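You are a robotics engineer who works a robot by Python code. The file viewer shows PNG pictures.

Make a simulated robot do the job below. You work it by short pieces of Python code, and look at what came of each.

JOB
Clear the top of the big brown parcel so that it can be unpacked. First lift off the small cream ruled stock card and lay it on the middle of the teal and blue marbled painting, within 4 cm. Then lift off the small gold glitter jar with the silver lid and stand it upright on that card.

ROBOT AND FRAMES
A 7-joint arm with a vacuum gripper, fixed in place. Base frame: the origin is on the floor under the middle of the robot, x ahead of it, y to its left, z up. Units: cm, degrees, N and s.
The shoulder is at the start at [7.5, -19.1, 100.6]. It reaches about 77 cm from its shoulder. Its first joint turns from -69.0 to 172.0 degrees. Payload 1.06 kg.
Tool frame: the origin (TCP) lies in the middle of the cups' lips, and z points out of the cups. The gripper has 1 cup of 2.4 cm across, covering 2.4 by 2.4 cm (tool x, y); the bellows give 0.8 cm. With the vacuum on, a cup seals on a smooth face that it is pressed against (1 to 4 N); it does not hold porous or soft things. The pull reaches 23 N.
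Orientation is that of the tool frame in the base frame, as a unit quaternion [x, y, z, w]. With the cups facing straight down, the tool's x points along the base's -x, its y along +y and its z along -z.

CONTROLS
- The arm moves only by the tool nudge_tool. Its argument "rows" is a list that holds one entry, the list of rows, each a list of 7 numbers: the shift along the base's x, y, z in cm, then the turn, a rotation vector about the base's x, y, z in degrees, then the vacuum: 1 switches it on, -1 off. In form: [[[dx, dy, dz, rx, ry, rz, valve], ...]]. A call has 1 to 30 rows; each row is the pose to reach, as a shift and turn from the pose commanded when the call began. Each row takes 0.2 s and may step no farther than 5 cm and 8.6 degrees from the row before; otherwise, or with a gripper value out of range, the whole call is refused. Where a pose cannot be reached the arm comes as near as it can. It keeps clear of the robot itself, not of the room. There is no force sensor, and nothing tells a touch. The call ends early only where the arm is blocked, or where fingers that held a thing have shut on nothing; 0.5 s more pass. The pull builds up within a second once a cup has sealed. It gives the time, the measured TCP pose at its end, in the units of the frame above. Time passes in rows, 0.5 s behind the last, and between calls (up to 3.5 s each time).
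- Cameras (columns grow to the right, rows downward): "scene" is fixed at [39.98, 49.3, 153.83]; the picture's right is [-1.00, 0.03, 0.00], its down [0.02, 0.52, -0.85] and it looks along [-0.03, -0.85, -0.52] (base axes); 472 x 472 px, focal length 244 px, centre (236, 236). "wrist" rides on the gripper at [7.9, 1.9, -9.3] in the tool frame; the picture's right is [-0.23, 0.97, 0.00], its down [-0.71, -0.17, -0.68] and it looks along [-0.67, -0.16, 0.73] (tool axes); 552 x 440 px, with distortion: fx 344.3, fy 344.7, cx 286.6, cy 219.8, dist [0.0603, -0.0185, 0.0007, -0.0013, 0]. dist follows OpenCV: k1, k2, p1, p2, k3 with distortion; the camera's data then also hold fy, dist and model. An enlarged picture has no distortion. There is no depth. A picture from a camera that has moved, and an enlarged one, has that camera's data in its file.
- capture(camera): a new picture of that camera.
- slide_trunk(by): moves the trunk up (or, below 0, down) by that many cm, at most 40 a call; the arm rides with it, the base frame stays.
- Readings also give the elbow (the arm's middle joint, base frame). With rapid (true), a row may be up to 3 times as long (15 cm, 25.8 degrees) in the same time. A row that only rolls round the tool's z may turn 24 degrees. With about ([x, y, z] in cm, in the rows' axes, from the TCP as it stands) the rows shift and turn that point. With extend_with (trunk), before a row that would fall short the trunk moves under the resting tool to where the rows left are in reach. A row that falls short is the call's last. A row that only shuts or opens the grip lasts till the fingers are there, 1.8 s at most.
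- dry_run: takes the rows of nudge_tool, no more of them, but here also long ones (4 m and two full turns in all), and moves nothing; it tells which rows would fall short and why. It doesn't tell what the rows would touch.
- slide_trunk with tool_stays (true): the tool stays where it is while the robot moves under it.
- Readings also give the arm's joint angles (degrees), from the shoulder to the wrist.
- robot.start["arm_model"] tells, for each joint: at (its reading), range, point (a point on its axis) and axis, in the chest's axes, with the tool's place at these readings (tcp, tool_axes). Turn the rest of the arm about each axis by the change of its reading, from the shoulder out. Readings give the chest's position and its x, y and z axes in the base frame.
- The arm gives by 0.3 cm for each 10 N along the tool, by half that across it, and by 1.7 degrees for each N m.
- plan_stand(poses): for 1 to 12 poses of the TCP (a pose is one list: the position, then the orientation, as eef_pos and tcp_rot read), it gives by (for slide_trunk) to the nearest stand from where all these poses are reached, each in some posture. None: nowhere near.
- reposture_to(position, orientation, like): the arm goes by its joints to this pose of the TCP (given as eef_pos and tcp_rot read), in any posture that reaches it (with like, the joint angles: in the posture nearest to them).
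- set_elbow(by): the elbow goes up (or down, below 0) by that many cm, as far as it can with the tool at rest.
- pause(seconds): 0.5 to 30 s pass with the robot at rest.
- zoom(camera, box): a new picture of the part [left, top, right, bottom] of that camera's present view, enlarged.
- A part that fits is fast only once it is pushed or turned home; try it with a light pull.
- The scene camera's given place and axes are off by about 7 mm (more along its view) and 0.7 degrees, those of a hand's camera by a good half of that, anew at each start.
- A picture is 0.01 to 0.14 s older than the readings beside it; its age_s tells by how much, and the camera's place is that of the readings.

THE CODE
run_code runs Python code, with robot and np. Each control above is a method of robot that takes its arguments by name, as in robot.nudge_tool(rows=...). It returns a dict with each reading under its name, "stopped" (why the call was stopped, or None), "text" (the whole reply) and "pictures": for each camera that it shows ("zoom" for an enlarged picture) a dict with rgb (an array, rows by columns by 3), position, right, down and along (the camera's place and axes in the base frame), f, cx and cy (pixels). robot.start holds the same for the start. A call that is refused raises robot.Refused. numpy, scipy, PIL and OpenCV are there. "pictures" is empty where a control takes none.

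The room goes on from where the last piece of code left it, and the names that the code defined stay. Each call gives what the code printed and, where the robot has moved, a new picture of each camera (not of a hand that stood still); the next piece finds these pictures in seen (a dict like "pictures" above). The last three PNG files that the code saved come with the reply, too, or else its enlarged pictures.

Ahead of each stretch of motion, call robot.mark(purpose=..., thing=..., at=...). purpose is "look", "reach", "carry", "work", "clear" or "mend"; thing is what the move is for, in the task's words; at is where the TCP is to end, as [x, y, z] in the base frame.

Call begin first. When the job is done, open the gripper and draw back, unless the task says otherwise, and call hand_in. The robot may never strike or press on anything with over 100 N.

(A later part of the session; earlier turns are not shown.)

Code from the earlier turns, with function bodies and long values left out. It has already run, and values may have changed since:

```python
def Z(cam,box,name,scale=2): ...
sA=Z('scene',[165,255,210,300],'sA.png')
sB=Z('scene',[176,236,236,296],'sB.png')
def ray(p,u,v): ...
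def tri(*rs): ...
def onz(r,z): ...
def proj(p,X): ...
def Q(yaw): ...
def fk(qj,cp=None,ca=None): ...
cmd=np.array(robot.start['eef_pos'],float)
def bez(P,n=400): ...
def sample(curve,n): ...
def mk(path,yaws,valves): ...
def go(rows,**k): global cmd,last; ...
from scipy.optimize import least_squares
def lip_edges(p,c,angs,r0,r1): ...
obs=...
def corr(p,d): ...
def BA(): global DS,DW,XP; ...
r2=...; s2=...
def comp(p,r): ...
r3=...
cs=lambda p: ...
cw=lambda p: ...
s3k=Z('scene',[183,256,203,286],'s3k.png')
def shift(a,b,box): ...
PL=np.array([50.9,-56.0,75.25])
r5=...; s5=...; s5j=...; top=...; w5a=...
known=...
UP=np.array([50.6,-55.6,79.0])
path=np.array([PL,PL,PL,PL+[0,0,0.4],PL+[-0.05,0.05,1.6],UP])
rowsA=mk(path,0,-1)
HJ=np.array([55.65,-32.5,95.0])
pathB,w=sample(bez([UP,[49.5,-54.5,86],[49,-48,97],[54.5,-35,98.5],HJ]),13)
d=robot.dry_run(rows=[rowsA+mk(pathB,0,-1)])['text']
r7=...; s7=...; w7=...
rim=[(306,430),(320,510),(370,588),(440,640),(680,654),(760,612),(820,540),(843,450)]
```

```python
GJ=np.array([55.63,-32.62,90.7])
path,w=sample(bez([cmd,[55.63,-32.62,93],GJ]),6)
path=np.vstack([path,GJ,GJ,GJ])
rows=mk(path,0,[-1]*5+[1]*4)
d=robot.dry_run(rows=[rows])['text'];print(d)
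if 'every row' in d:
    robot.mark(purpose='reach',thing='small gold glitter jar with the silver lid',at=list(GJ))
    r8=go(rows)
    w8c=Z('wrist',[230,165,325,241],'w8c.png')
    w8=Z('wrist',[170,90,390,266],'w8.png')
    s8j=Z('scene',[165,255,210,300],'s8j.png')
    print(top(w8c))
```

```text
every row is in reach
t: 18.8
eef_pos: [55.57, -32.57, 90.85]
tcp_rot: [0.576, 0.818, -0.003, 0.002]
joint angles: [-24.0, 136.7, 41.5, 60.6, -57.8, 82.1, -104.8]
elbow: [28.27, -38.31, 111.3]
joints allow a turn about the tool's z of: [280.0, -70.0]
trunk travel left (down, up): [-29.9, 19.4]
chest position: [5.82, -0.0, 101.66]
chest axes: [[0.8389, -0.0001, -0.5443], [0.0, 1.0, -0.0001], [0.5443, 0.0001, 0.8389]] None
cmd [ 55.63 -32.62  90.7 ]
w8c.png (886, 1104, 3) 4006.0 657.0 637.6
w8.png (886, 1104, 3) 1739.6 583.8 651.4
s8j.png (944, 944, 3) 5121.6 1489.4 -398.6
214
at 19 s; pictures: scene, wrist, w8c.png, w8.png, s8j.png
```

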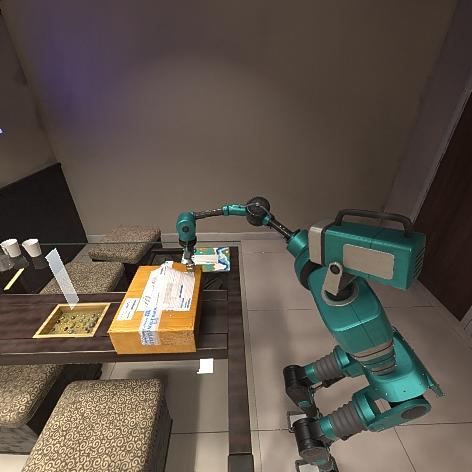

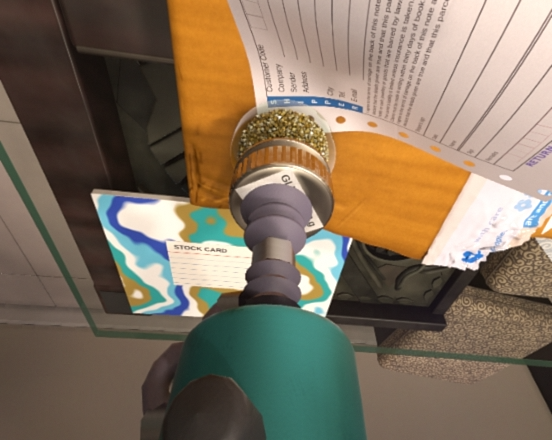

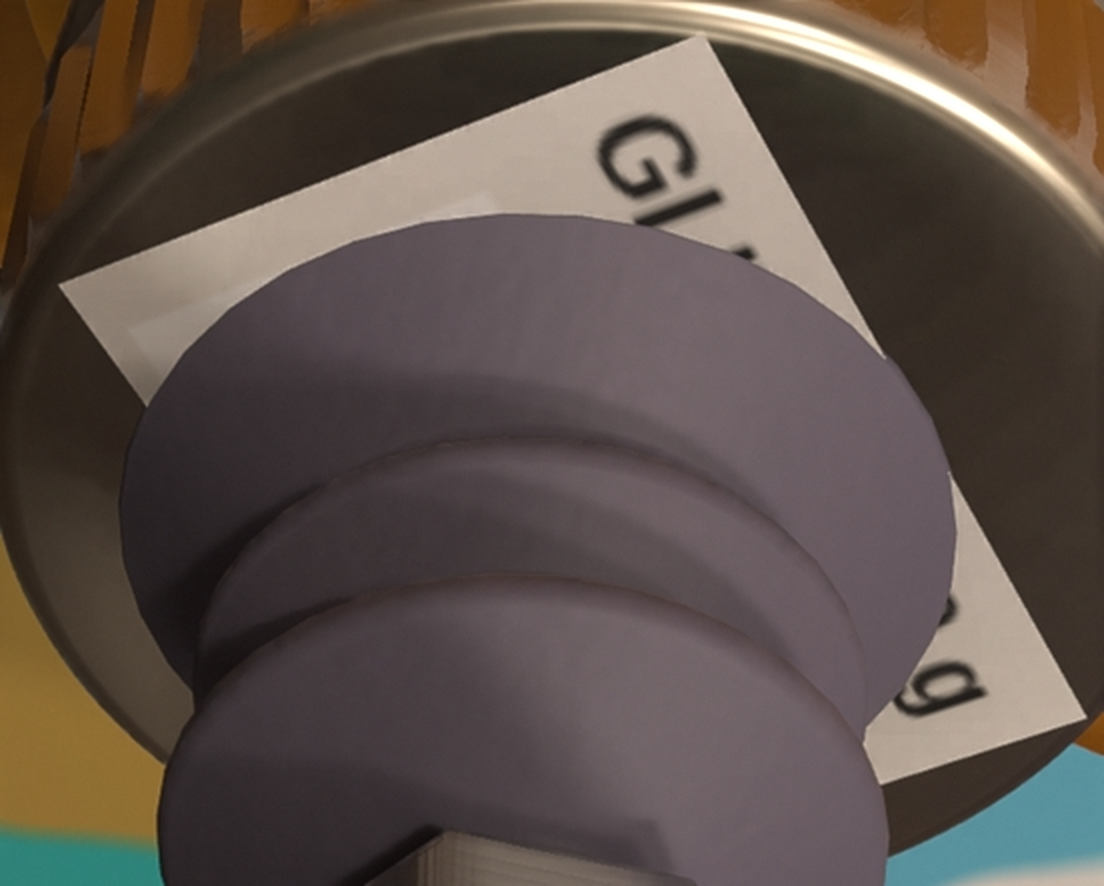

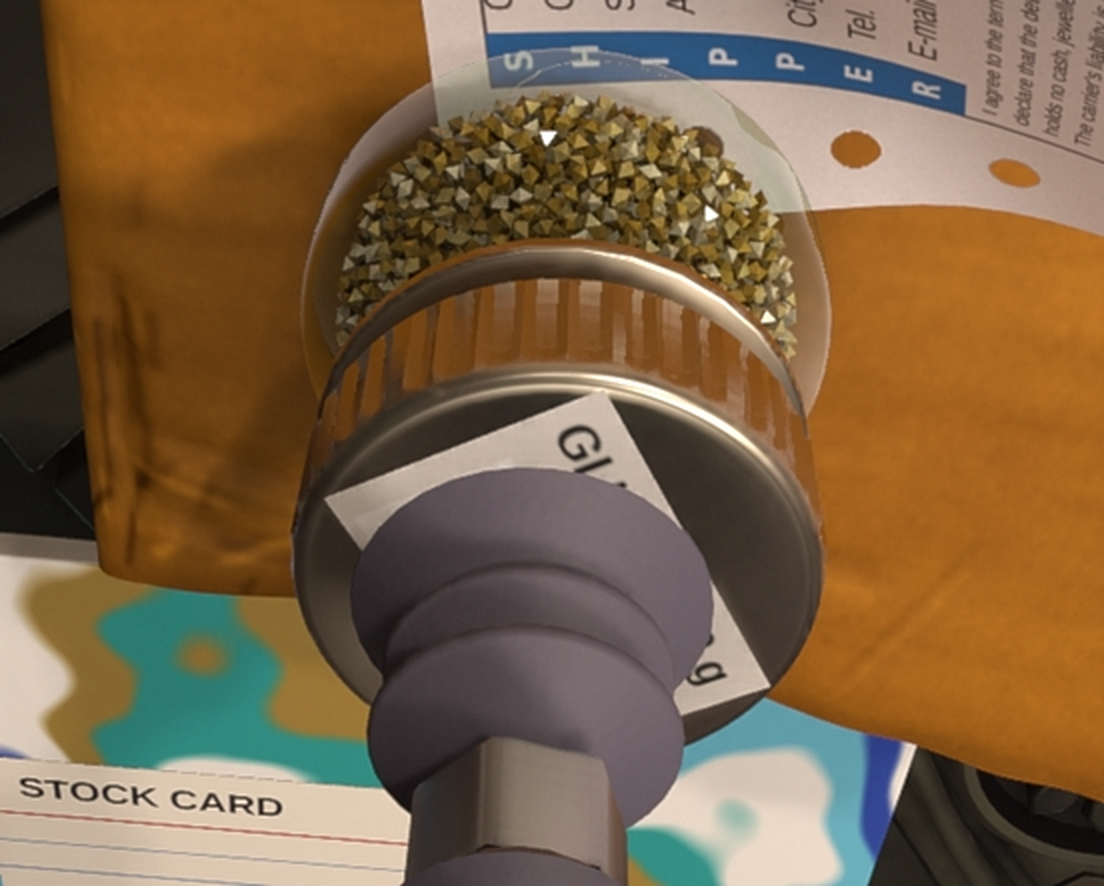

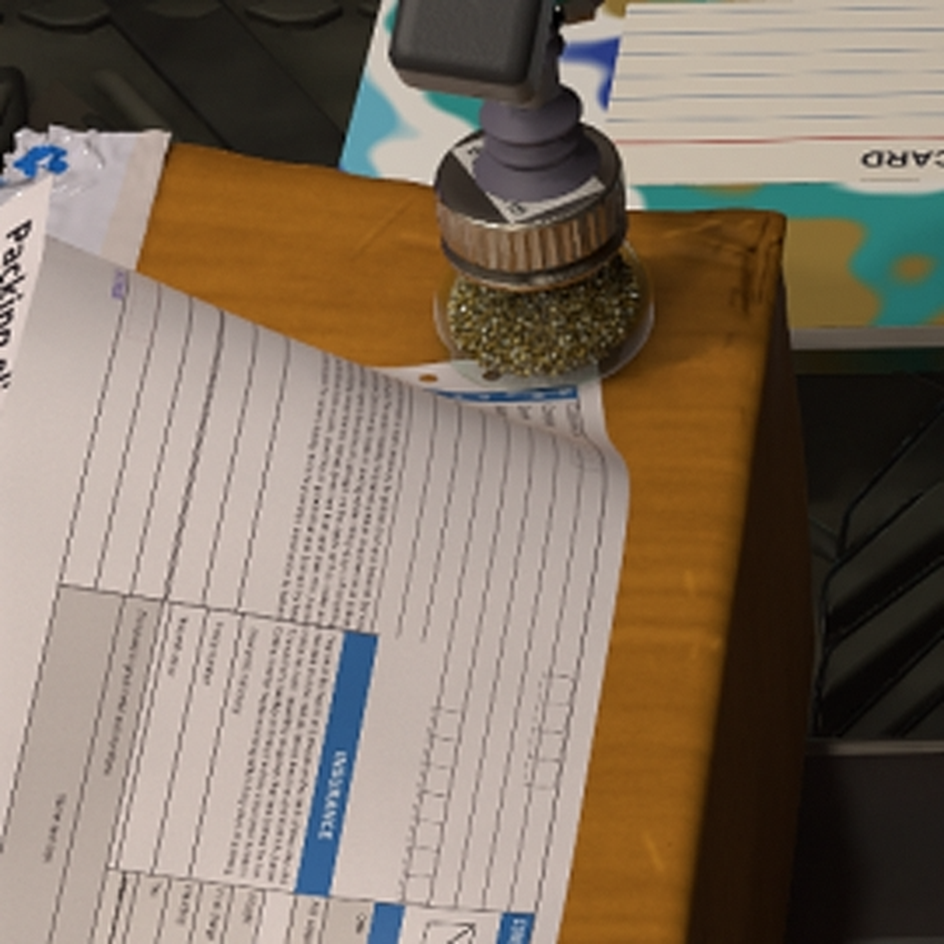

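```python
UJ=np.array([55.2,-33.3,94.3])
path,w=sample(bez([cmd,[55.63,-32.62,93],UJ]),5)
rows=mk(path,0,1)
PJ=np.array([51.1,-55.9,79.45])
pathB,w=sample(bez([UJ,[53.5,-37,96.5],[49.5,-47,96],[50,-55,88],[51.1,-55.9,83],PJ]),14)
pathB=np.vstack([pathB[:-1],(pathB[-2]+3*PJ)/4,PJ]);print(pathB)
d=robot.dry_run(rows=[rows+mk(pathB,0,1)])['text'];print(d)
if 'every row' in d:
    robot.mark(purpose='carry',thing='small gold glitter jar with the silver lid',at=list(PJ))
    r9=go(rows)
    w9c=Z('wrist',[230,165,325,241],'w9c.png')
    w9=Z('wrist',[170,90,390,266],'w9.png')
    s9j=Z('scene',[165,255,210,300],'s9j.png')
    s9b=Z('scene',[125,250,210,335],'s9b.png')
    print(top(w9c))
```

```text
[[ 55.03 -33.68  94.5 ]
 [ 54.55 -34.8   94.9 ]
 [ 53.83 -36.61  95.19]
 [ 53.01 -38.99  95.14]
 [ 52.19 -41.76  94.62]
 [ 51.48 -44.72  93.58]
 [ 50.96 -47.64  92.03]
 [ 50.65 -50.33  90.06]
 [ 50.57 -52.59  87.78]
 [ 50.67 -54.28  85.38]
 [ 50.86 -55.32  83.1 ]
 [ 51.02 -55.78  81.19]
 [ 51.09 -55.89  79.91]
 [ 51.1  -55.9   79.56]
 [ 51.1  -55.9   79.45]]
every row is in reach
t: 20.2
eef_pos: [55.11, -33.4, 94.48]
tcp_rot: [0.576, 0.818, -0.003, 0.002]
joint angles: [-20.2, 136.9, 41.2, 58.7, -57.1, 86.7, -106.5]
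elbow: [27.45, -38.47, 112.94]
joints allow a turn about the tool's z of: [280.0, -60.0]
trunk travel left (down, up): [-29.9, 19.4]
chest position: [5.84, -0.01, 101.65]
chest axes: [[0.8388, 0.0, -0.5444], [0.0, 1.0, 0.0], [0.5444, 0.0, 0.8388]] None
cmd [ 55.2 -33.3  94.3]
w9c.png (886, 1104, 3) 4006.0 657.0 637.6
w9.png (886, 1104, 3) 1739.6 583.8 651.4
s9j.png (944, 944, 3) 5121.6 1489.4 -398.6
s9b.png (944, 944, 3) 2711.4 1232.8 -155.4
198
at 20 s; pictures: scene, wrist, w9.png, s9j.png, s9b.png
```

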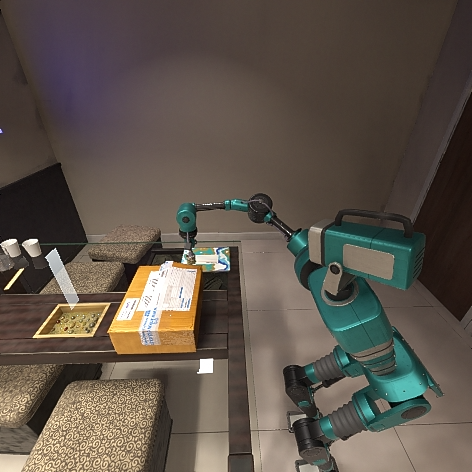

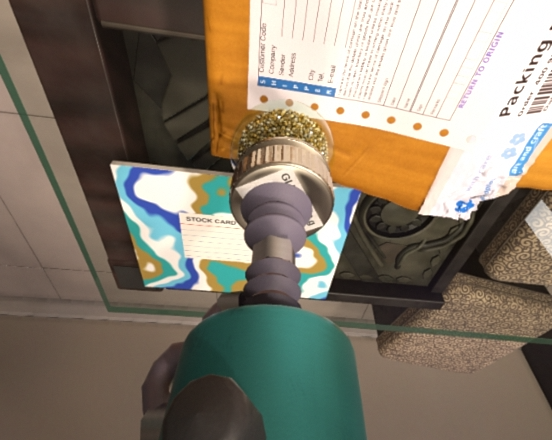

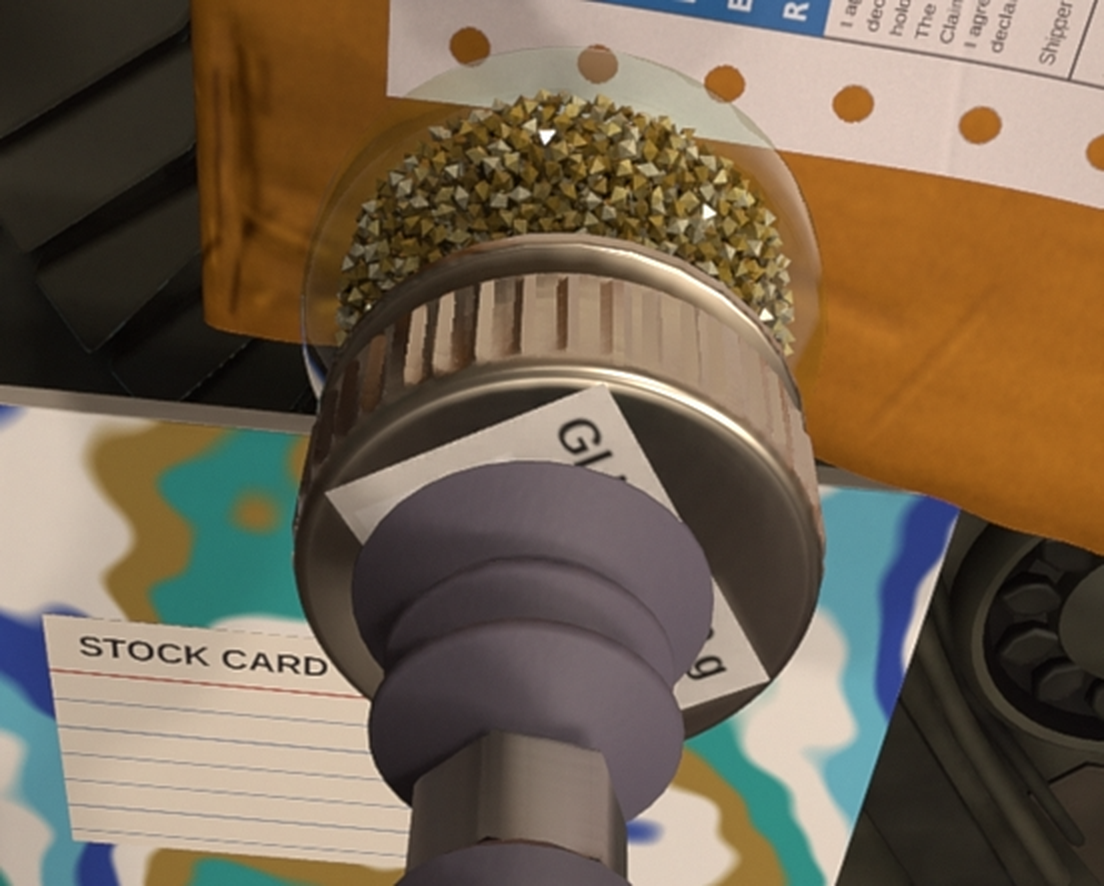

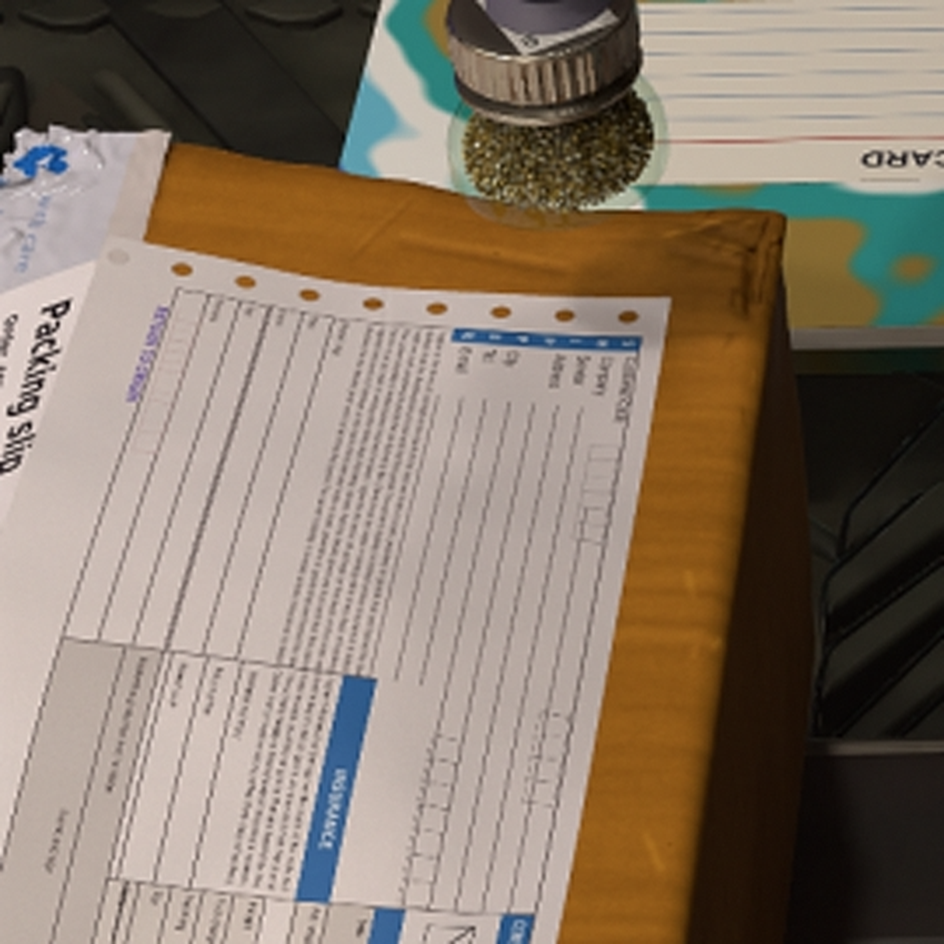

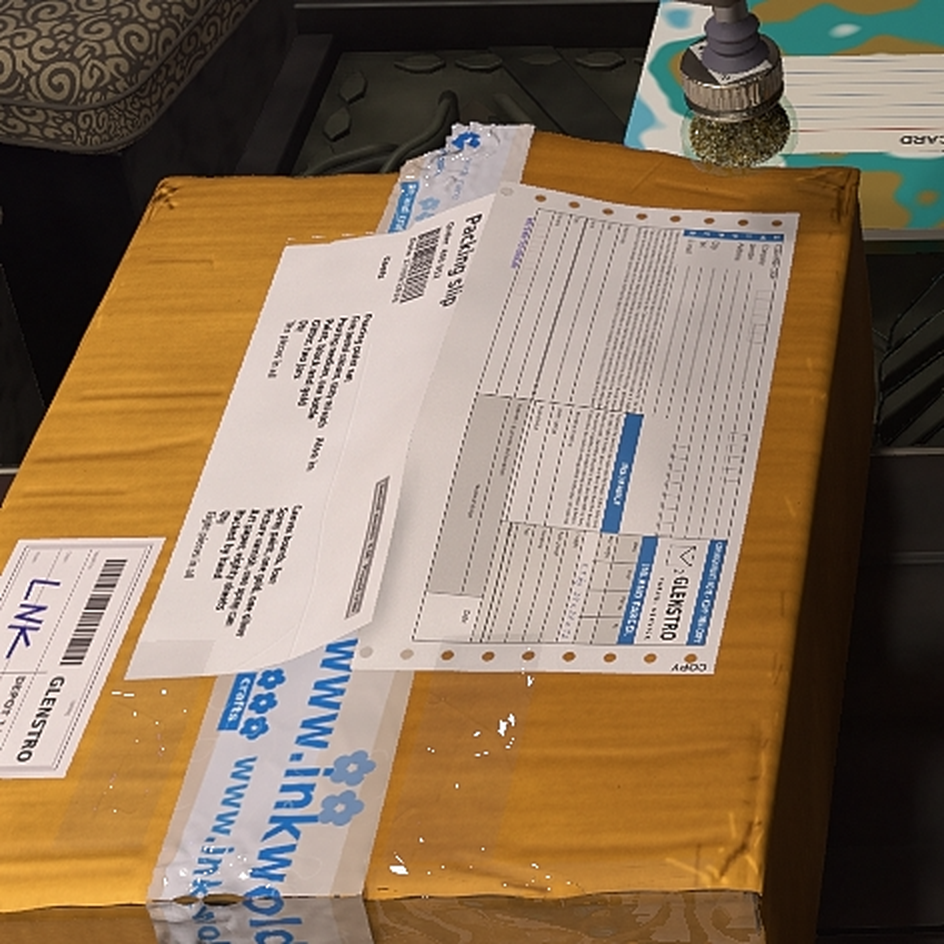

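```python
rows=mk(pathB,0,1)
d=robot.dry_run(rows=[rows])['text'];print(d)
if 'every row' in d:
    robot.mark(purpose='carry',thing='small gold glitter jar with the silver lid',at=list(PJ))
    r10=go(rows)
    w10c=Z('wrist',[230,165,325,241],'w10c.png')
    w10=Z('wrist',[170,90,390,266],'w10.png')
    s10=Z('scene',[188,238,228,278],'s10.png')
    print(top(w10c))
```

```text
every row is in reach
t: 23.4
eef_pos: [51.16, -55.92, 79.64]
tcp_rot: [0.576, 0.817, -0.002, 0.002]
joint angles: [-46.4, 125.2, 38.5, 26.4, -48.5, 77.9, -145.5]
elbow: [26.4, -43.08, 101.7]
joints allow a turn about the tool's z of: [320.0, -20.0]
trunk travel left (down, up): [-29.9, 19.4]
chest position: [5.82, 0.01, 101.61]
chest axes: [[0.8387, -0.0002, -0.5446], [0.0, 1.0, -0.0002], [0.5446, 0.0002, 0.8387]] None
cmd [ 51.1  -55.9   79.45]
w10c.png (886, 1104, 3) 4006.0 657.0 637.6
w10.png (886, 1104, 3) 1739.6 583.8 651.4
s10.png (944, 944, 3) 5761.8 1132.8 -47.2
173
at 23 s; pictures: scene, wrist, w10c.png, w10.png, s10.png
```

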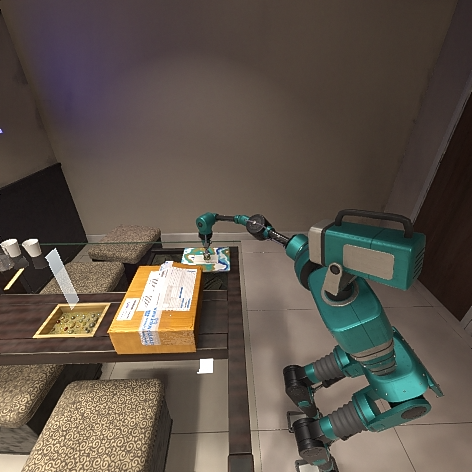

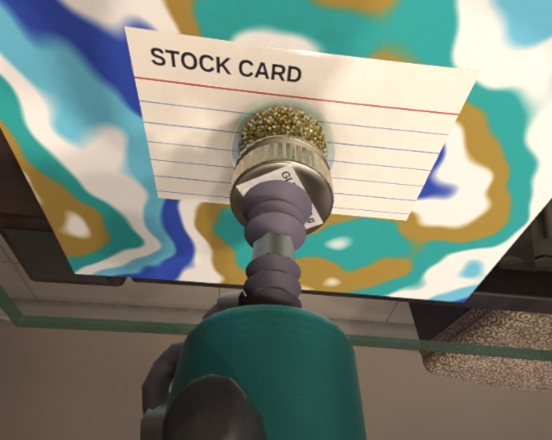

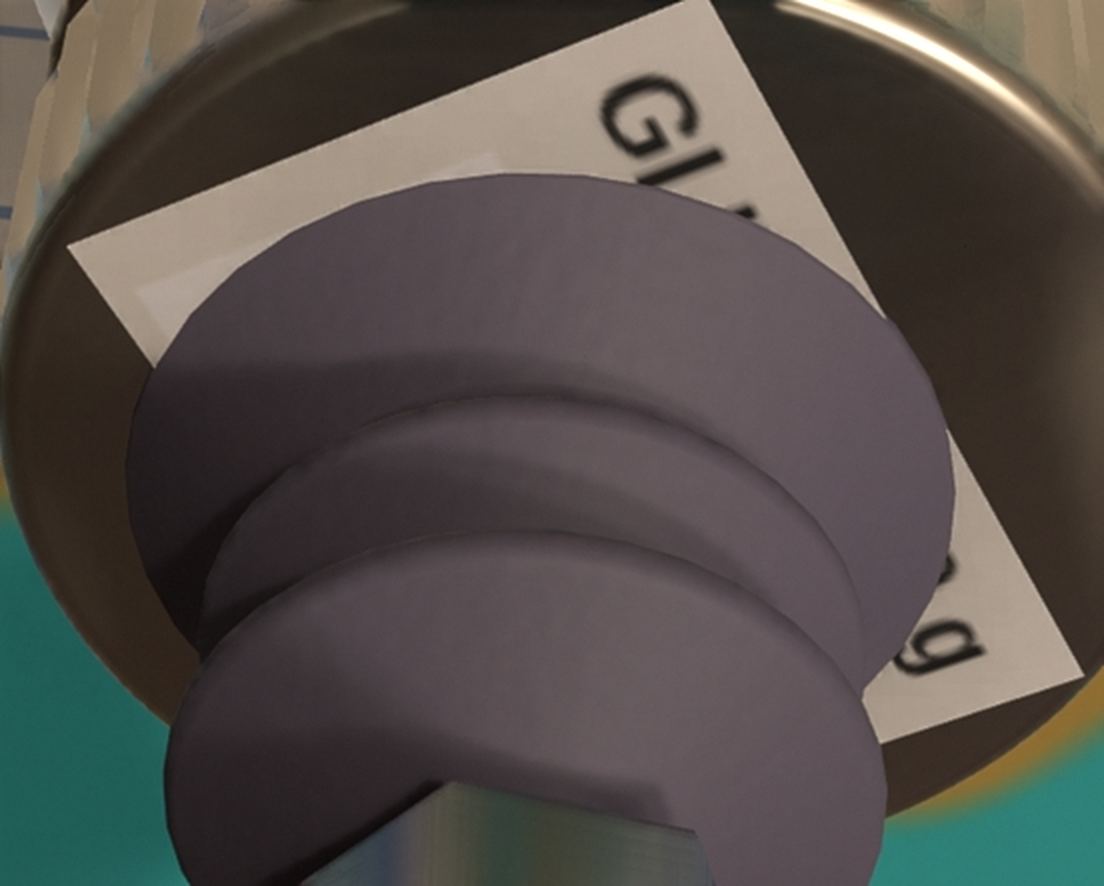

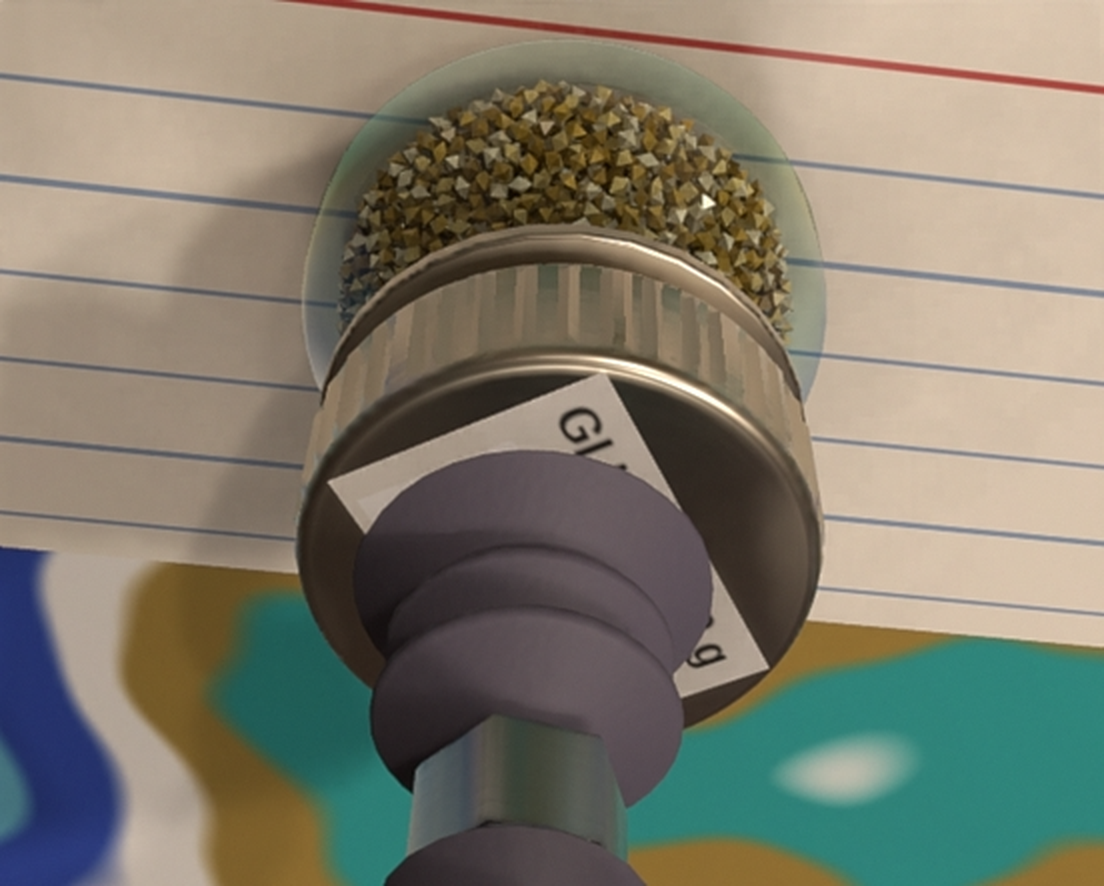

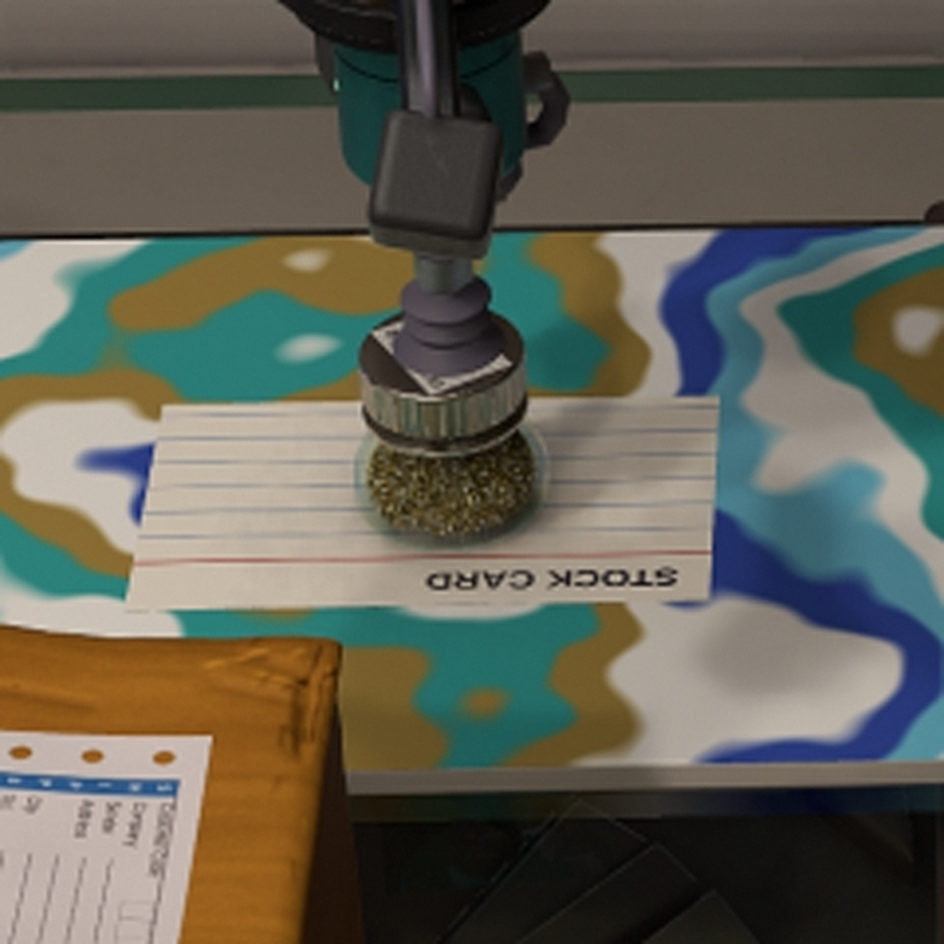

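```python
END=np.array([43.5,-48.0,96.0])
pb,w=sample(bez([PJ,[51.1,-55.9,85],[49.5,-54,91],END]),10)
path=np.vstack([PJ,PJ,PJ,PJ,pb])
rows=mk(path,0,-1)
d=robot.dry_run(rows=[rows])['text'];print(d)
if 'every row' in d:
    robot.mark(purpose='clear',thing='small gold glitter jar with the silver lid',at=list(END))
    r11=go(rows)
    w11=Z('wrist',[180,0,552,298],'w11.png')
    s11=Z('scene',[176,236,236,296],'s11.png')
    s11b=Z('scene',[105,245,215,355],'s11b.png')
```

```text
every row is in reach
t: 27.1
eef_pos: [43.53, -47.83, 96.12]
tcp_rot: [0.576, 0.817, 0.002, 0.0]
joint angles: [1.2, 110.3, 35.6, 68.5, -74.5, 98.1, -118.7]
elbow: [15.78, -46.68, 109.72]
joints allow a turn about the tool's z of: [290.0, -50.0]
trunk travel left (down, up): [-29.9, 19.4]
chest position: [5.83, -0.01, 101.67]
chest axes: [[0.8389, 0.0, -0.5443], [0.0, 1.0, 0.0], [0.5443, 0.0, 0.8389]] None
cmd [ 43.5 -48.   96. ]
w11.png (886, 1104, 3) 1041.8 320.4 650.4
s11.png (944, 944, 3) 3841.2 944.0 0.0
s11b.png (944, 944, 3) 2095.2 1124.2 -77.2
at 27 s; pictures: scene, wrist, w11.png, s11.png, s11b.png
```

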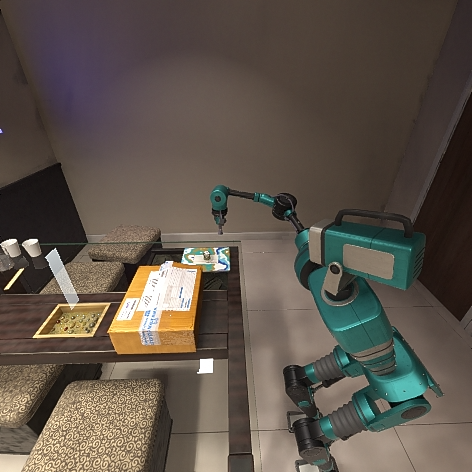

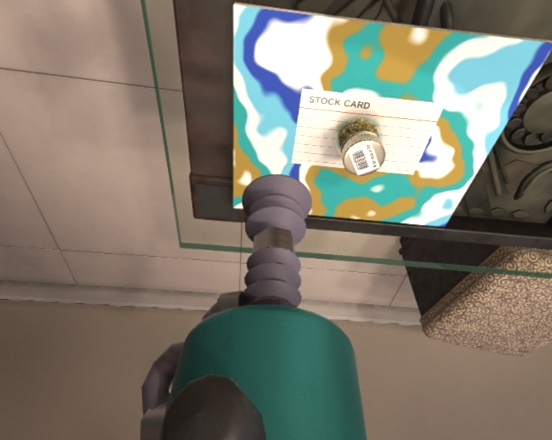

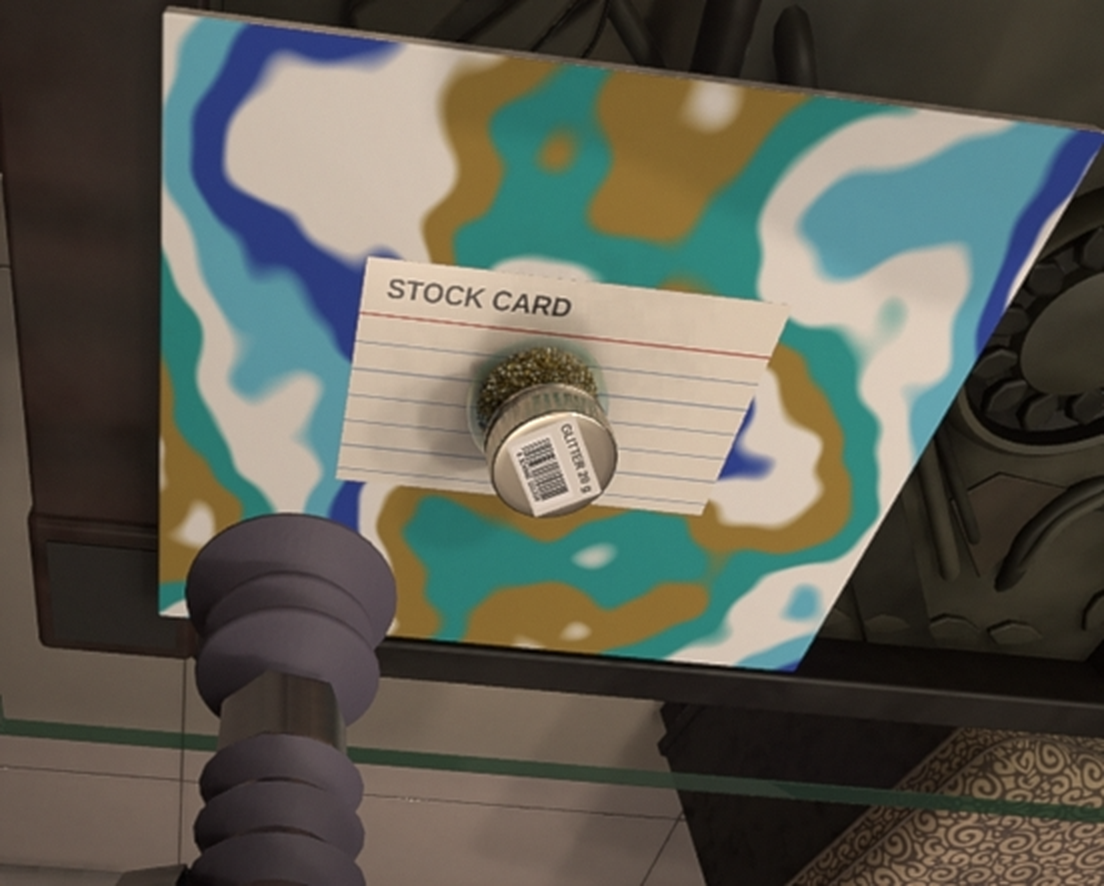

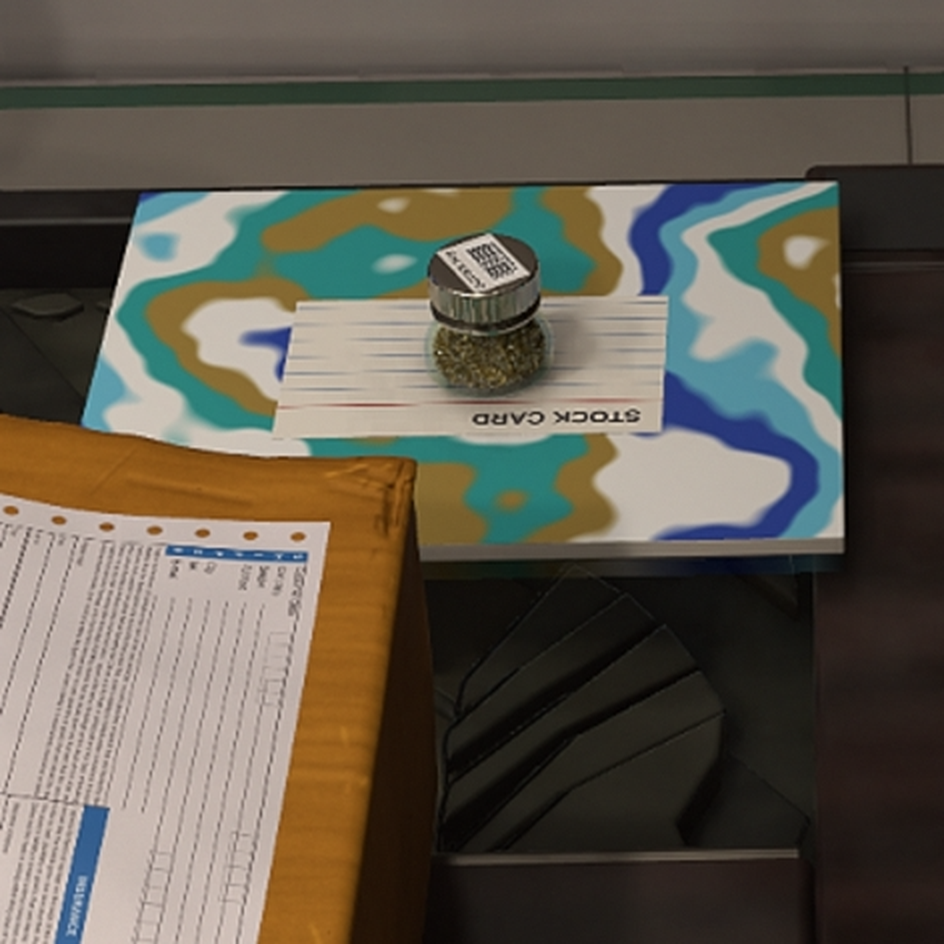

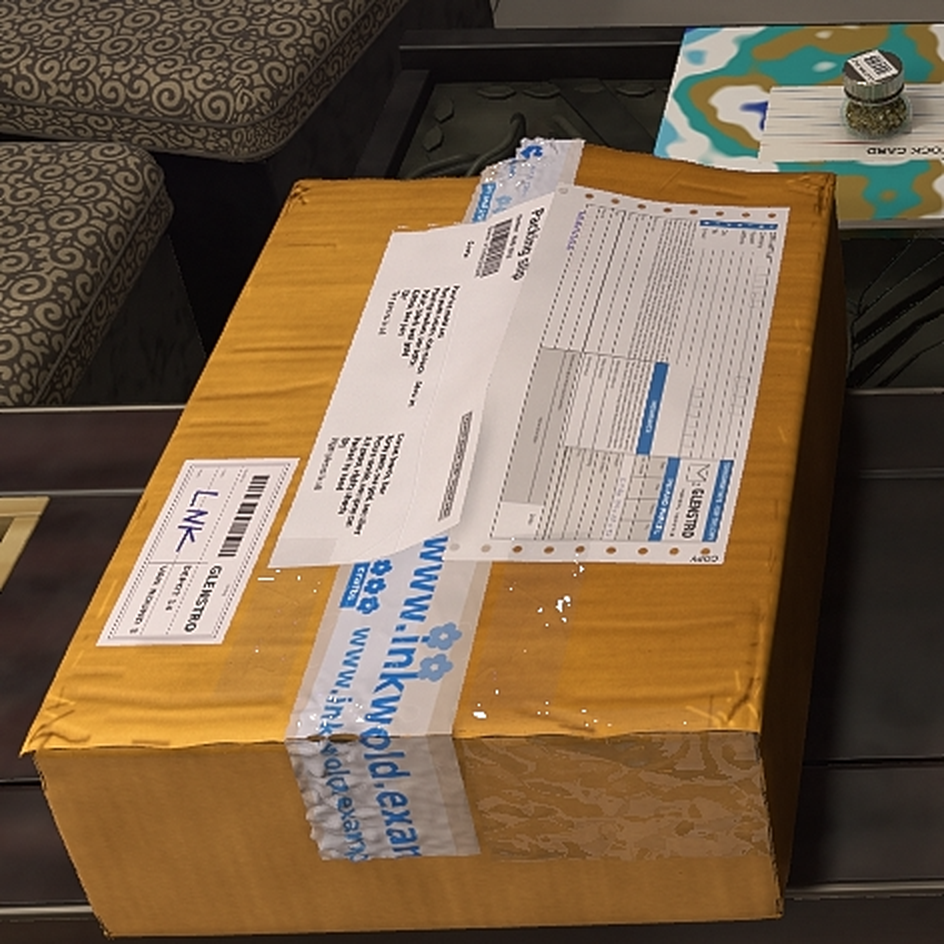

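```python
pc=cw(w11)
pa=np.array([onz(ray(pc,*uv),75.6) for uv in [(163,12),(1107,132),(795,671),(160,615)]])
ca=np.array([onz(ray(pc,*uv),75.6) for uv in [(367,256),(792,305),(702,515),(336,478)]])
lid=tri(ray(pc,554,463),ray(cs(s11),484,262))
print('painting',pa.mean(0),'card',ca.mean(0),'offset',np.linalg.norm(pa.mean(0)-ca.mean(0)),'lid',lid)
print('parcel shift px',shift(sB,s11,(360,440,440,620)),'painting shift px',shift(sB,s11,(690,190,850,550)))
print('note hole now',tri(ray(cs(s9j),373,303),ray(cw(w9),980,125)))
print('note corner before/now',onz(ray(cs(sB),341,520),87.05),onz(ray(cs(s11),330,522),87.05))
o,dd=ray(cs(s9j),64,636);print('grey corner now, at y=-21.7',o+dd*(-21.7-o[1])/dd[1],'before',onz(ray(cs(sA),72,716),87.05))
```

```text
painting [ 51.75 -56.57  75.6 ] card [ 51.56 -55.9   75.6 ] offset 0.6906077817371535 lid (array([ 51.07, -55.67,  79.93]), [np.float64(0.11781679982204481), np.float64(0.11781679982204864)])
parcel shift px [ 0.22 -0.2 ] painting shift px [0.08 0.1 ]
note hole now (array([ 59.18, -33.15,  87.45]), [np.float64(0.009693333587040057), np.float64(0.009693333587032359)])
note corner before/now [ 53.05 -33.75  87.05] [ 53.34 -33.67  87.05]
grey corner now, at y=-21.7 [ 62.73 -21.7   89.25] before [ 62.95 -21.99  87.05]
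at 27 s; pictures: none, as the robot has not moved
```

Request:
hand_in()

```text
Handed in.
```

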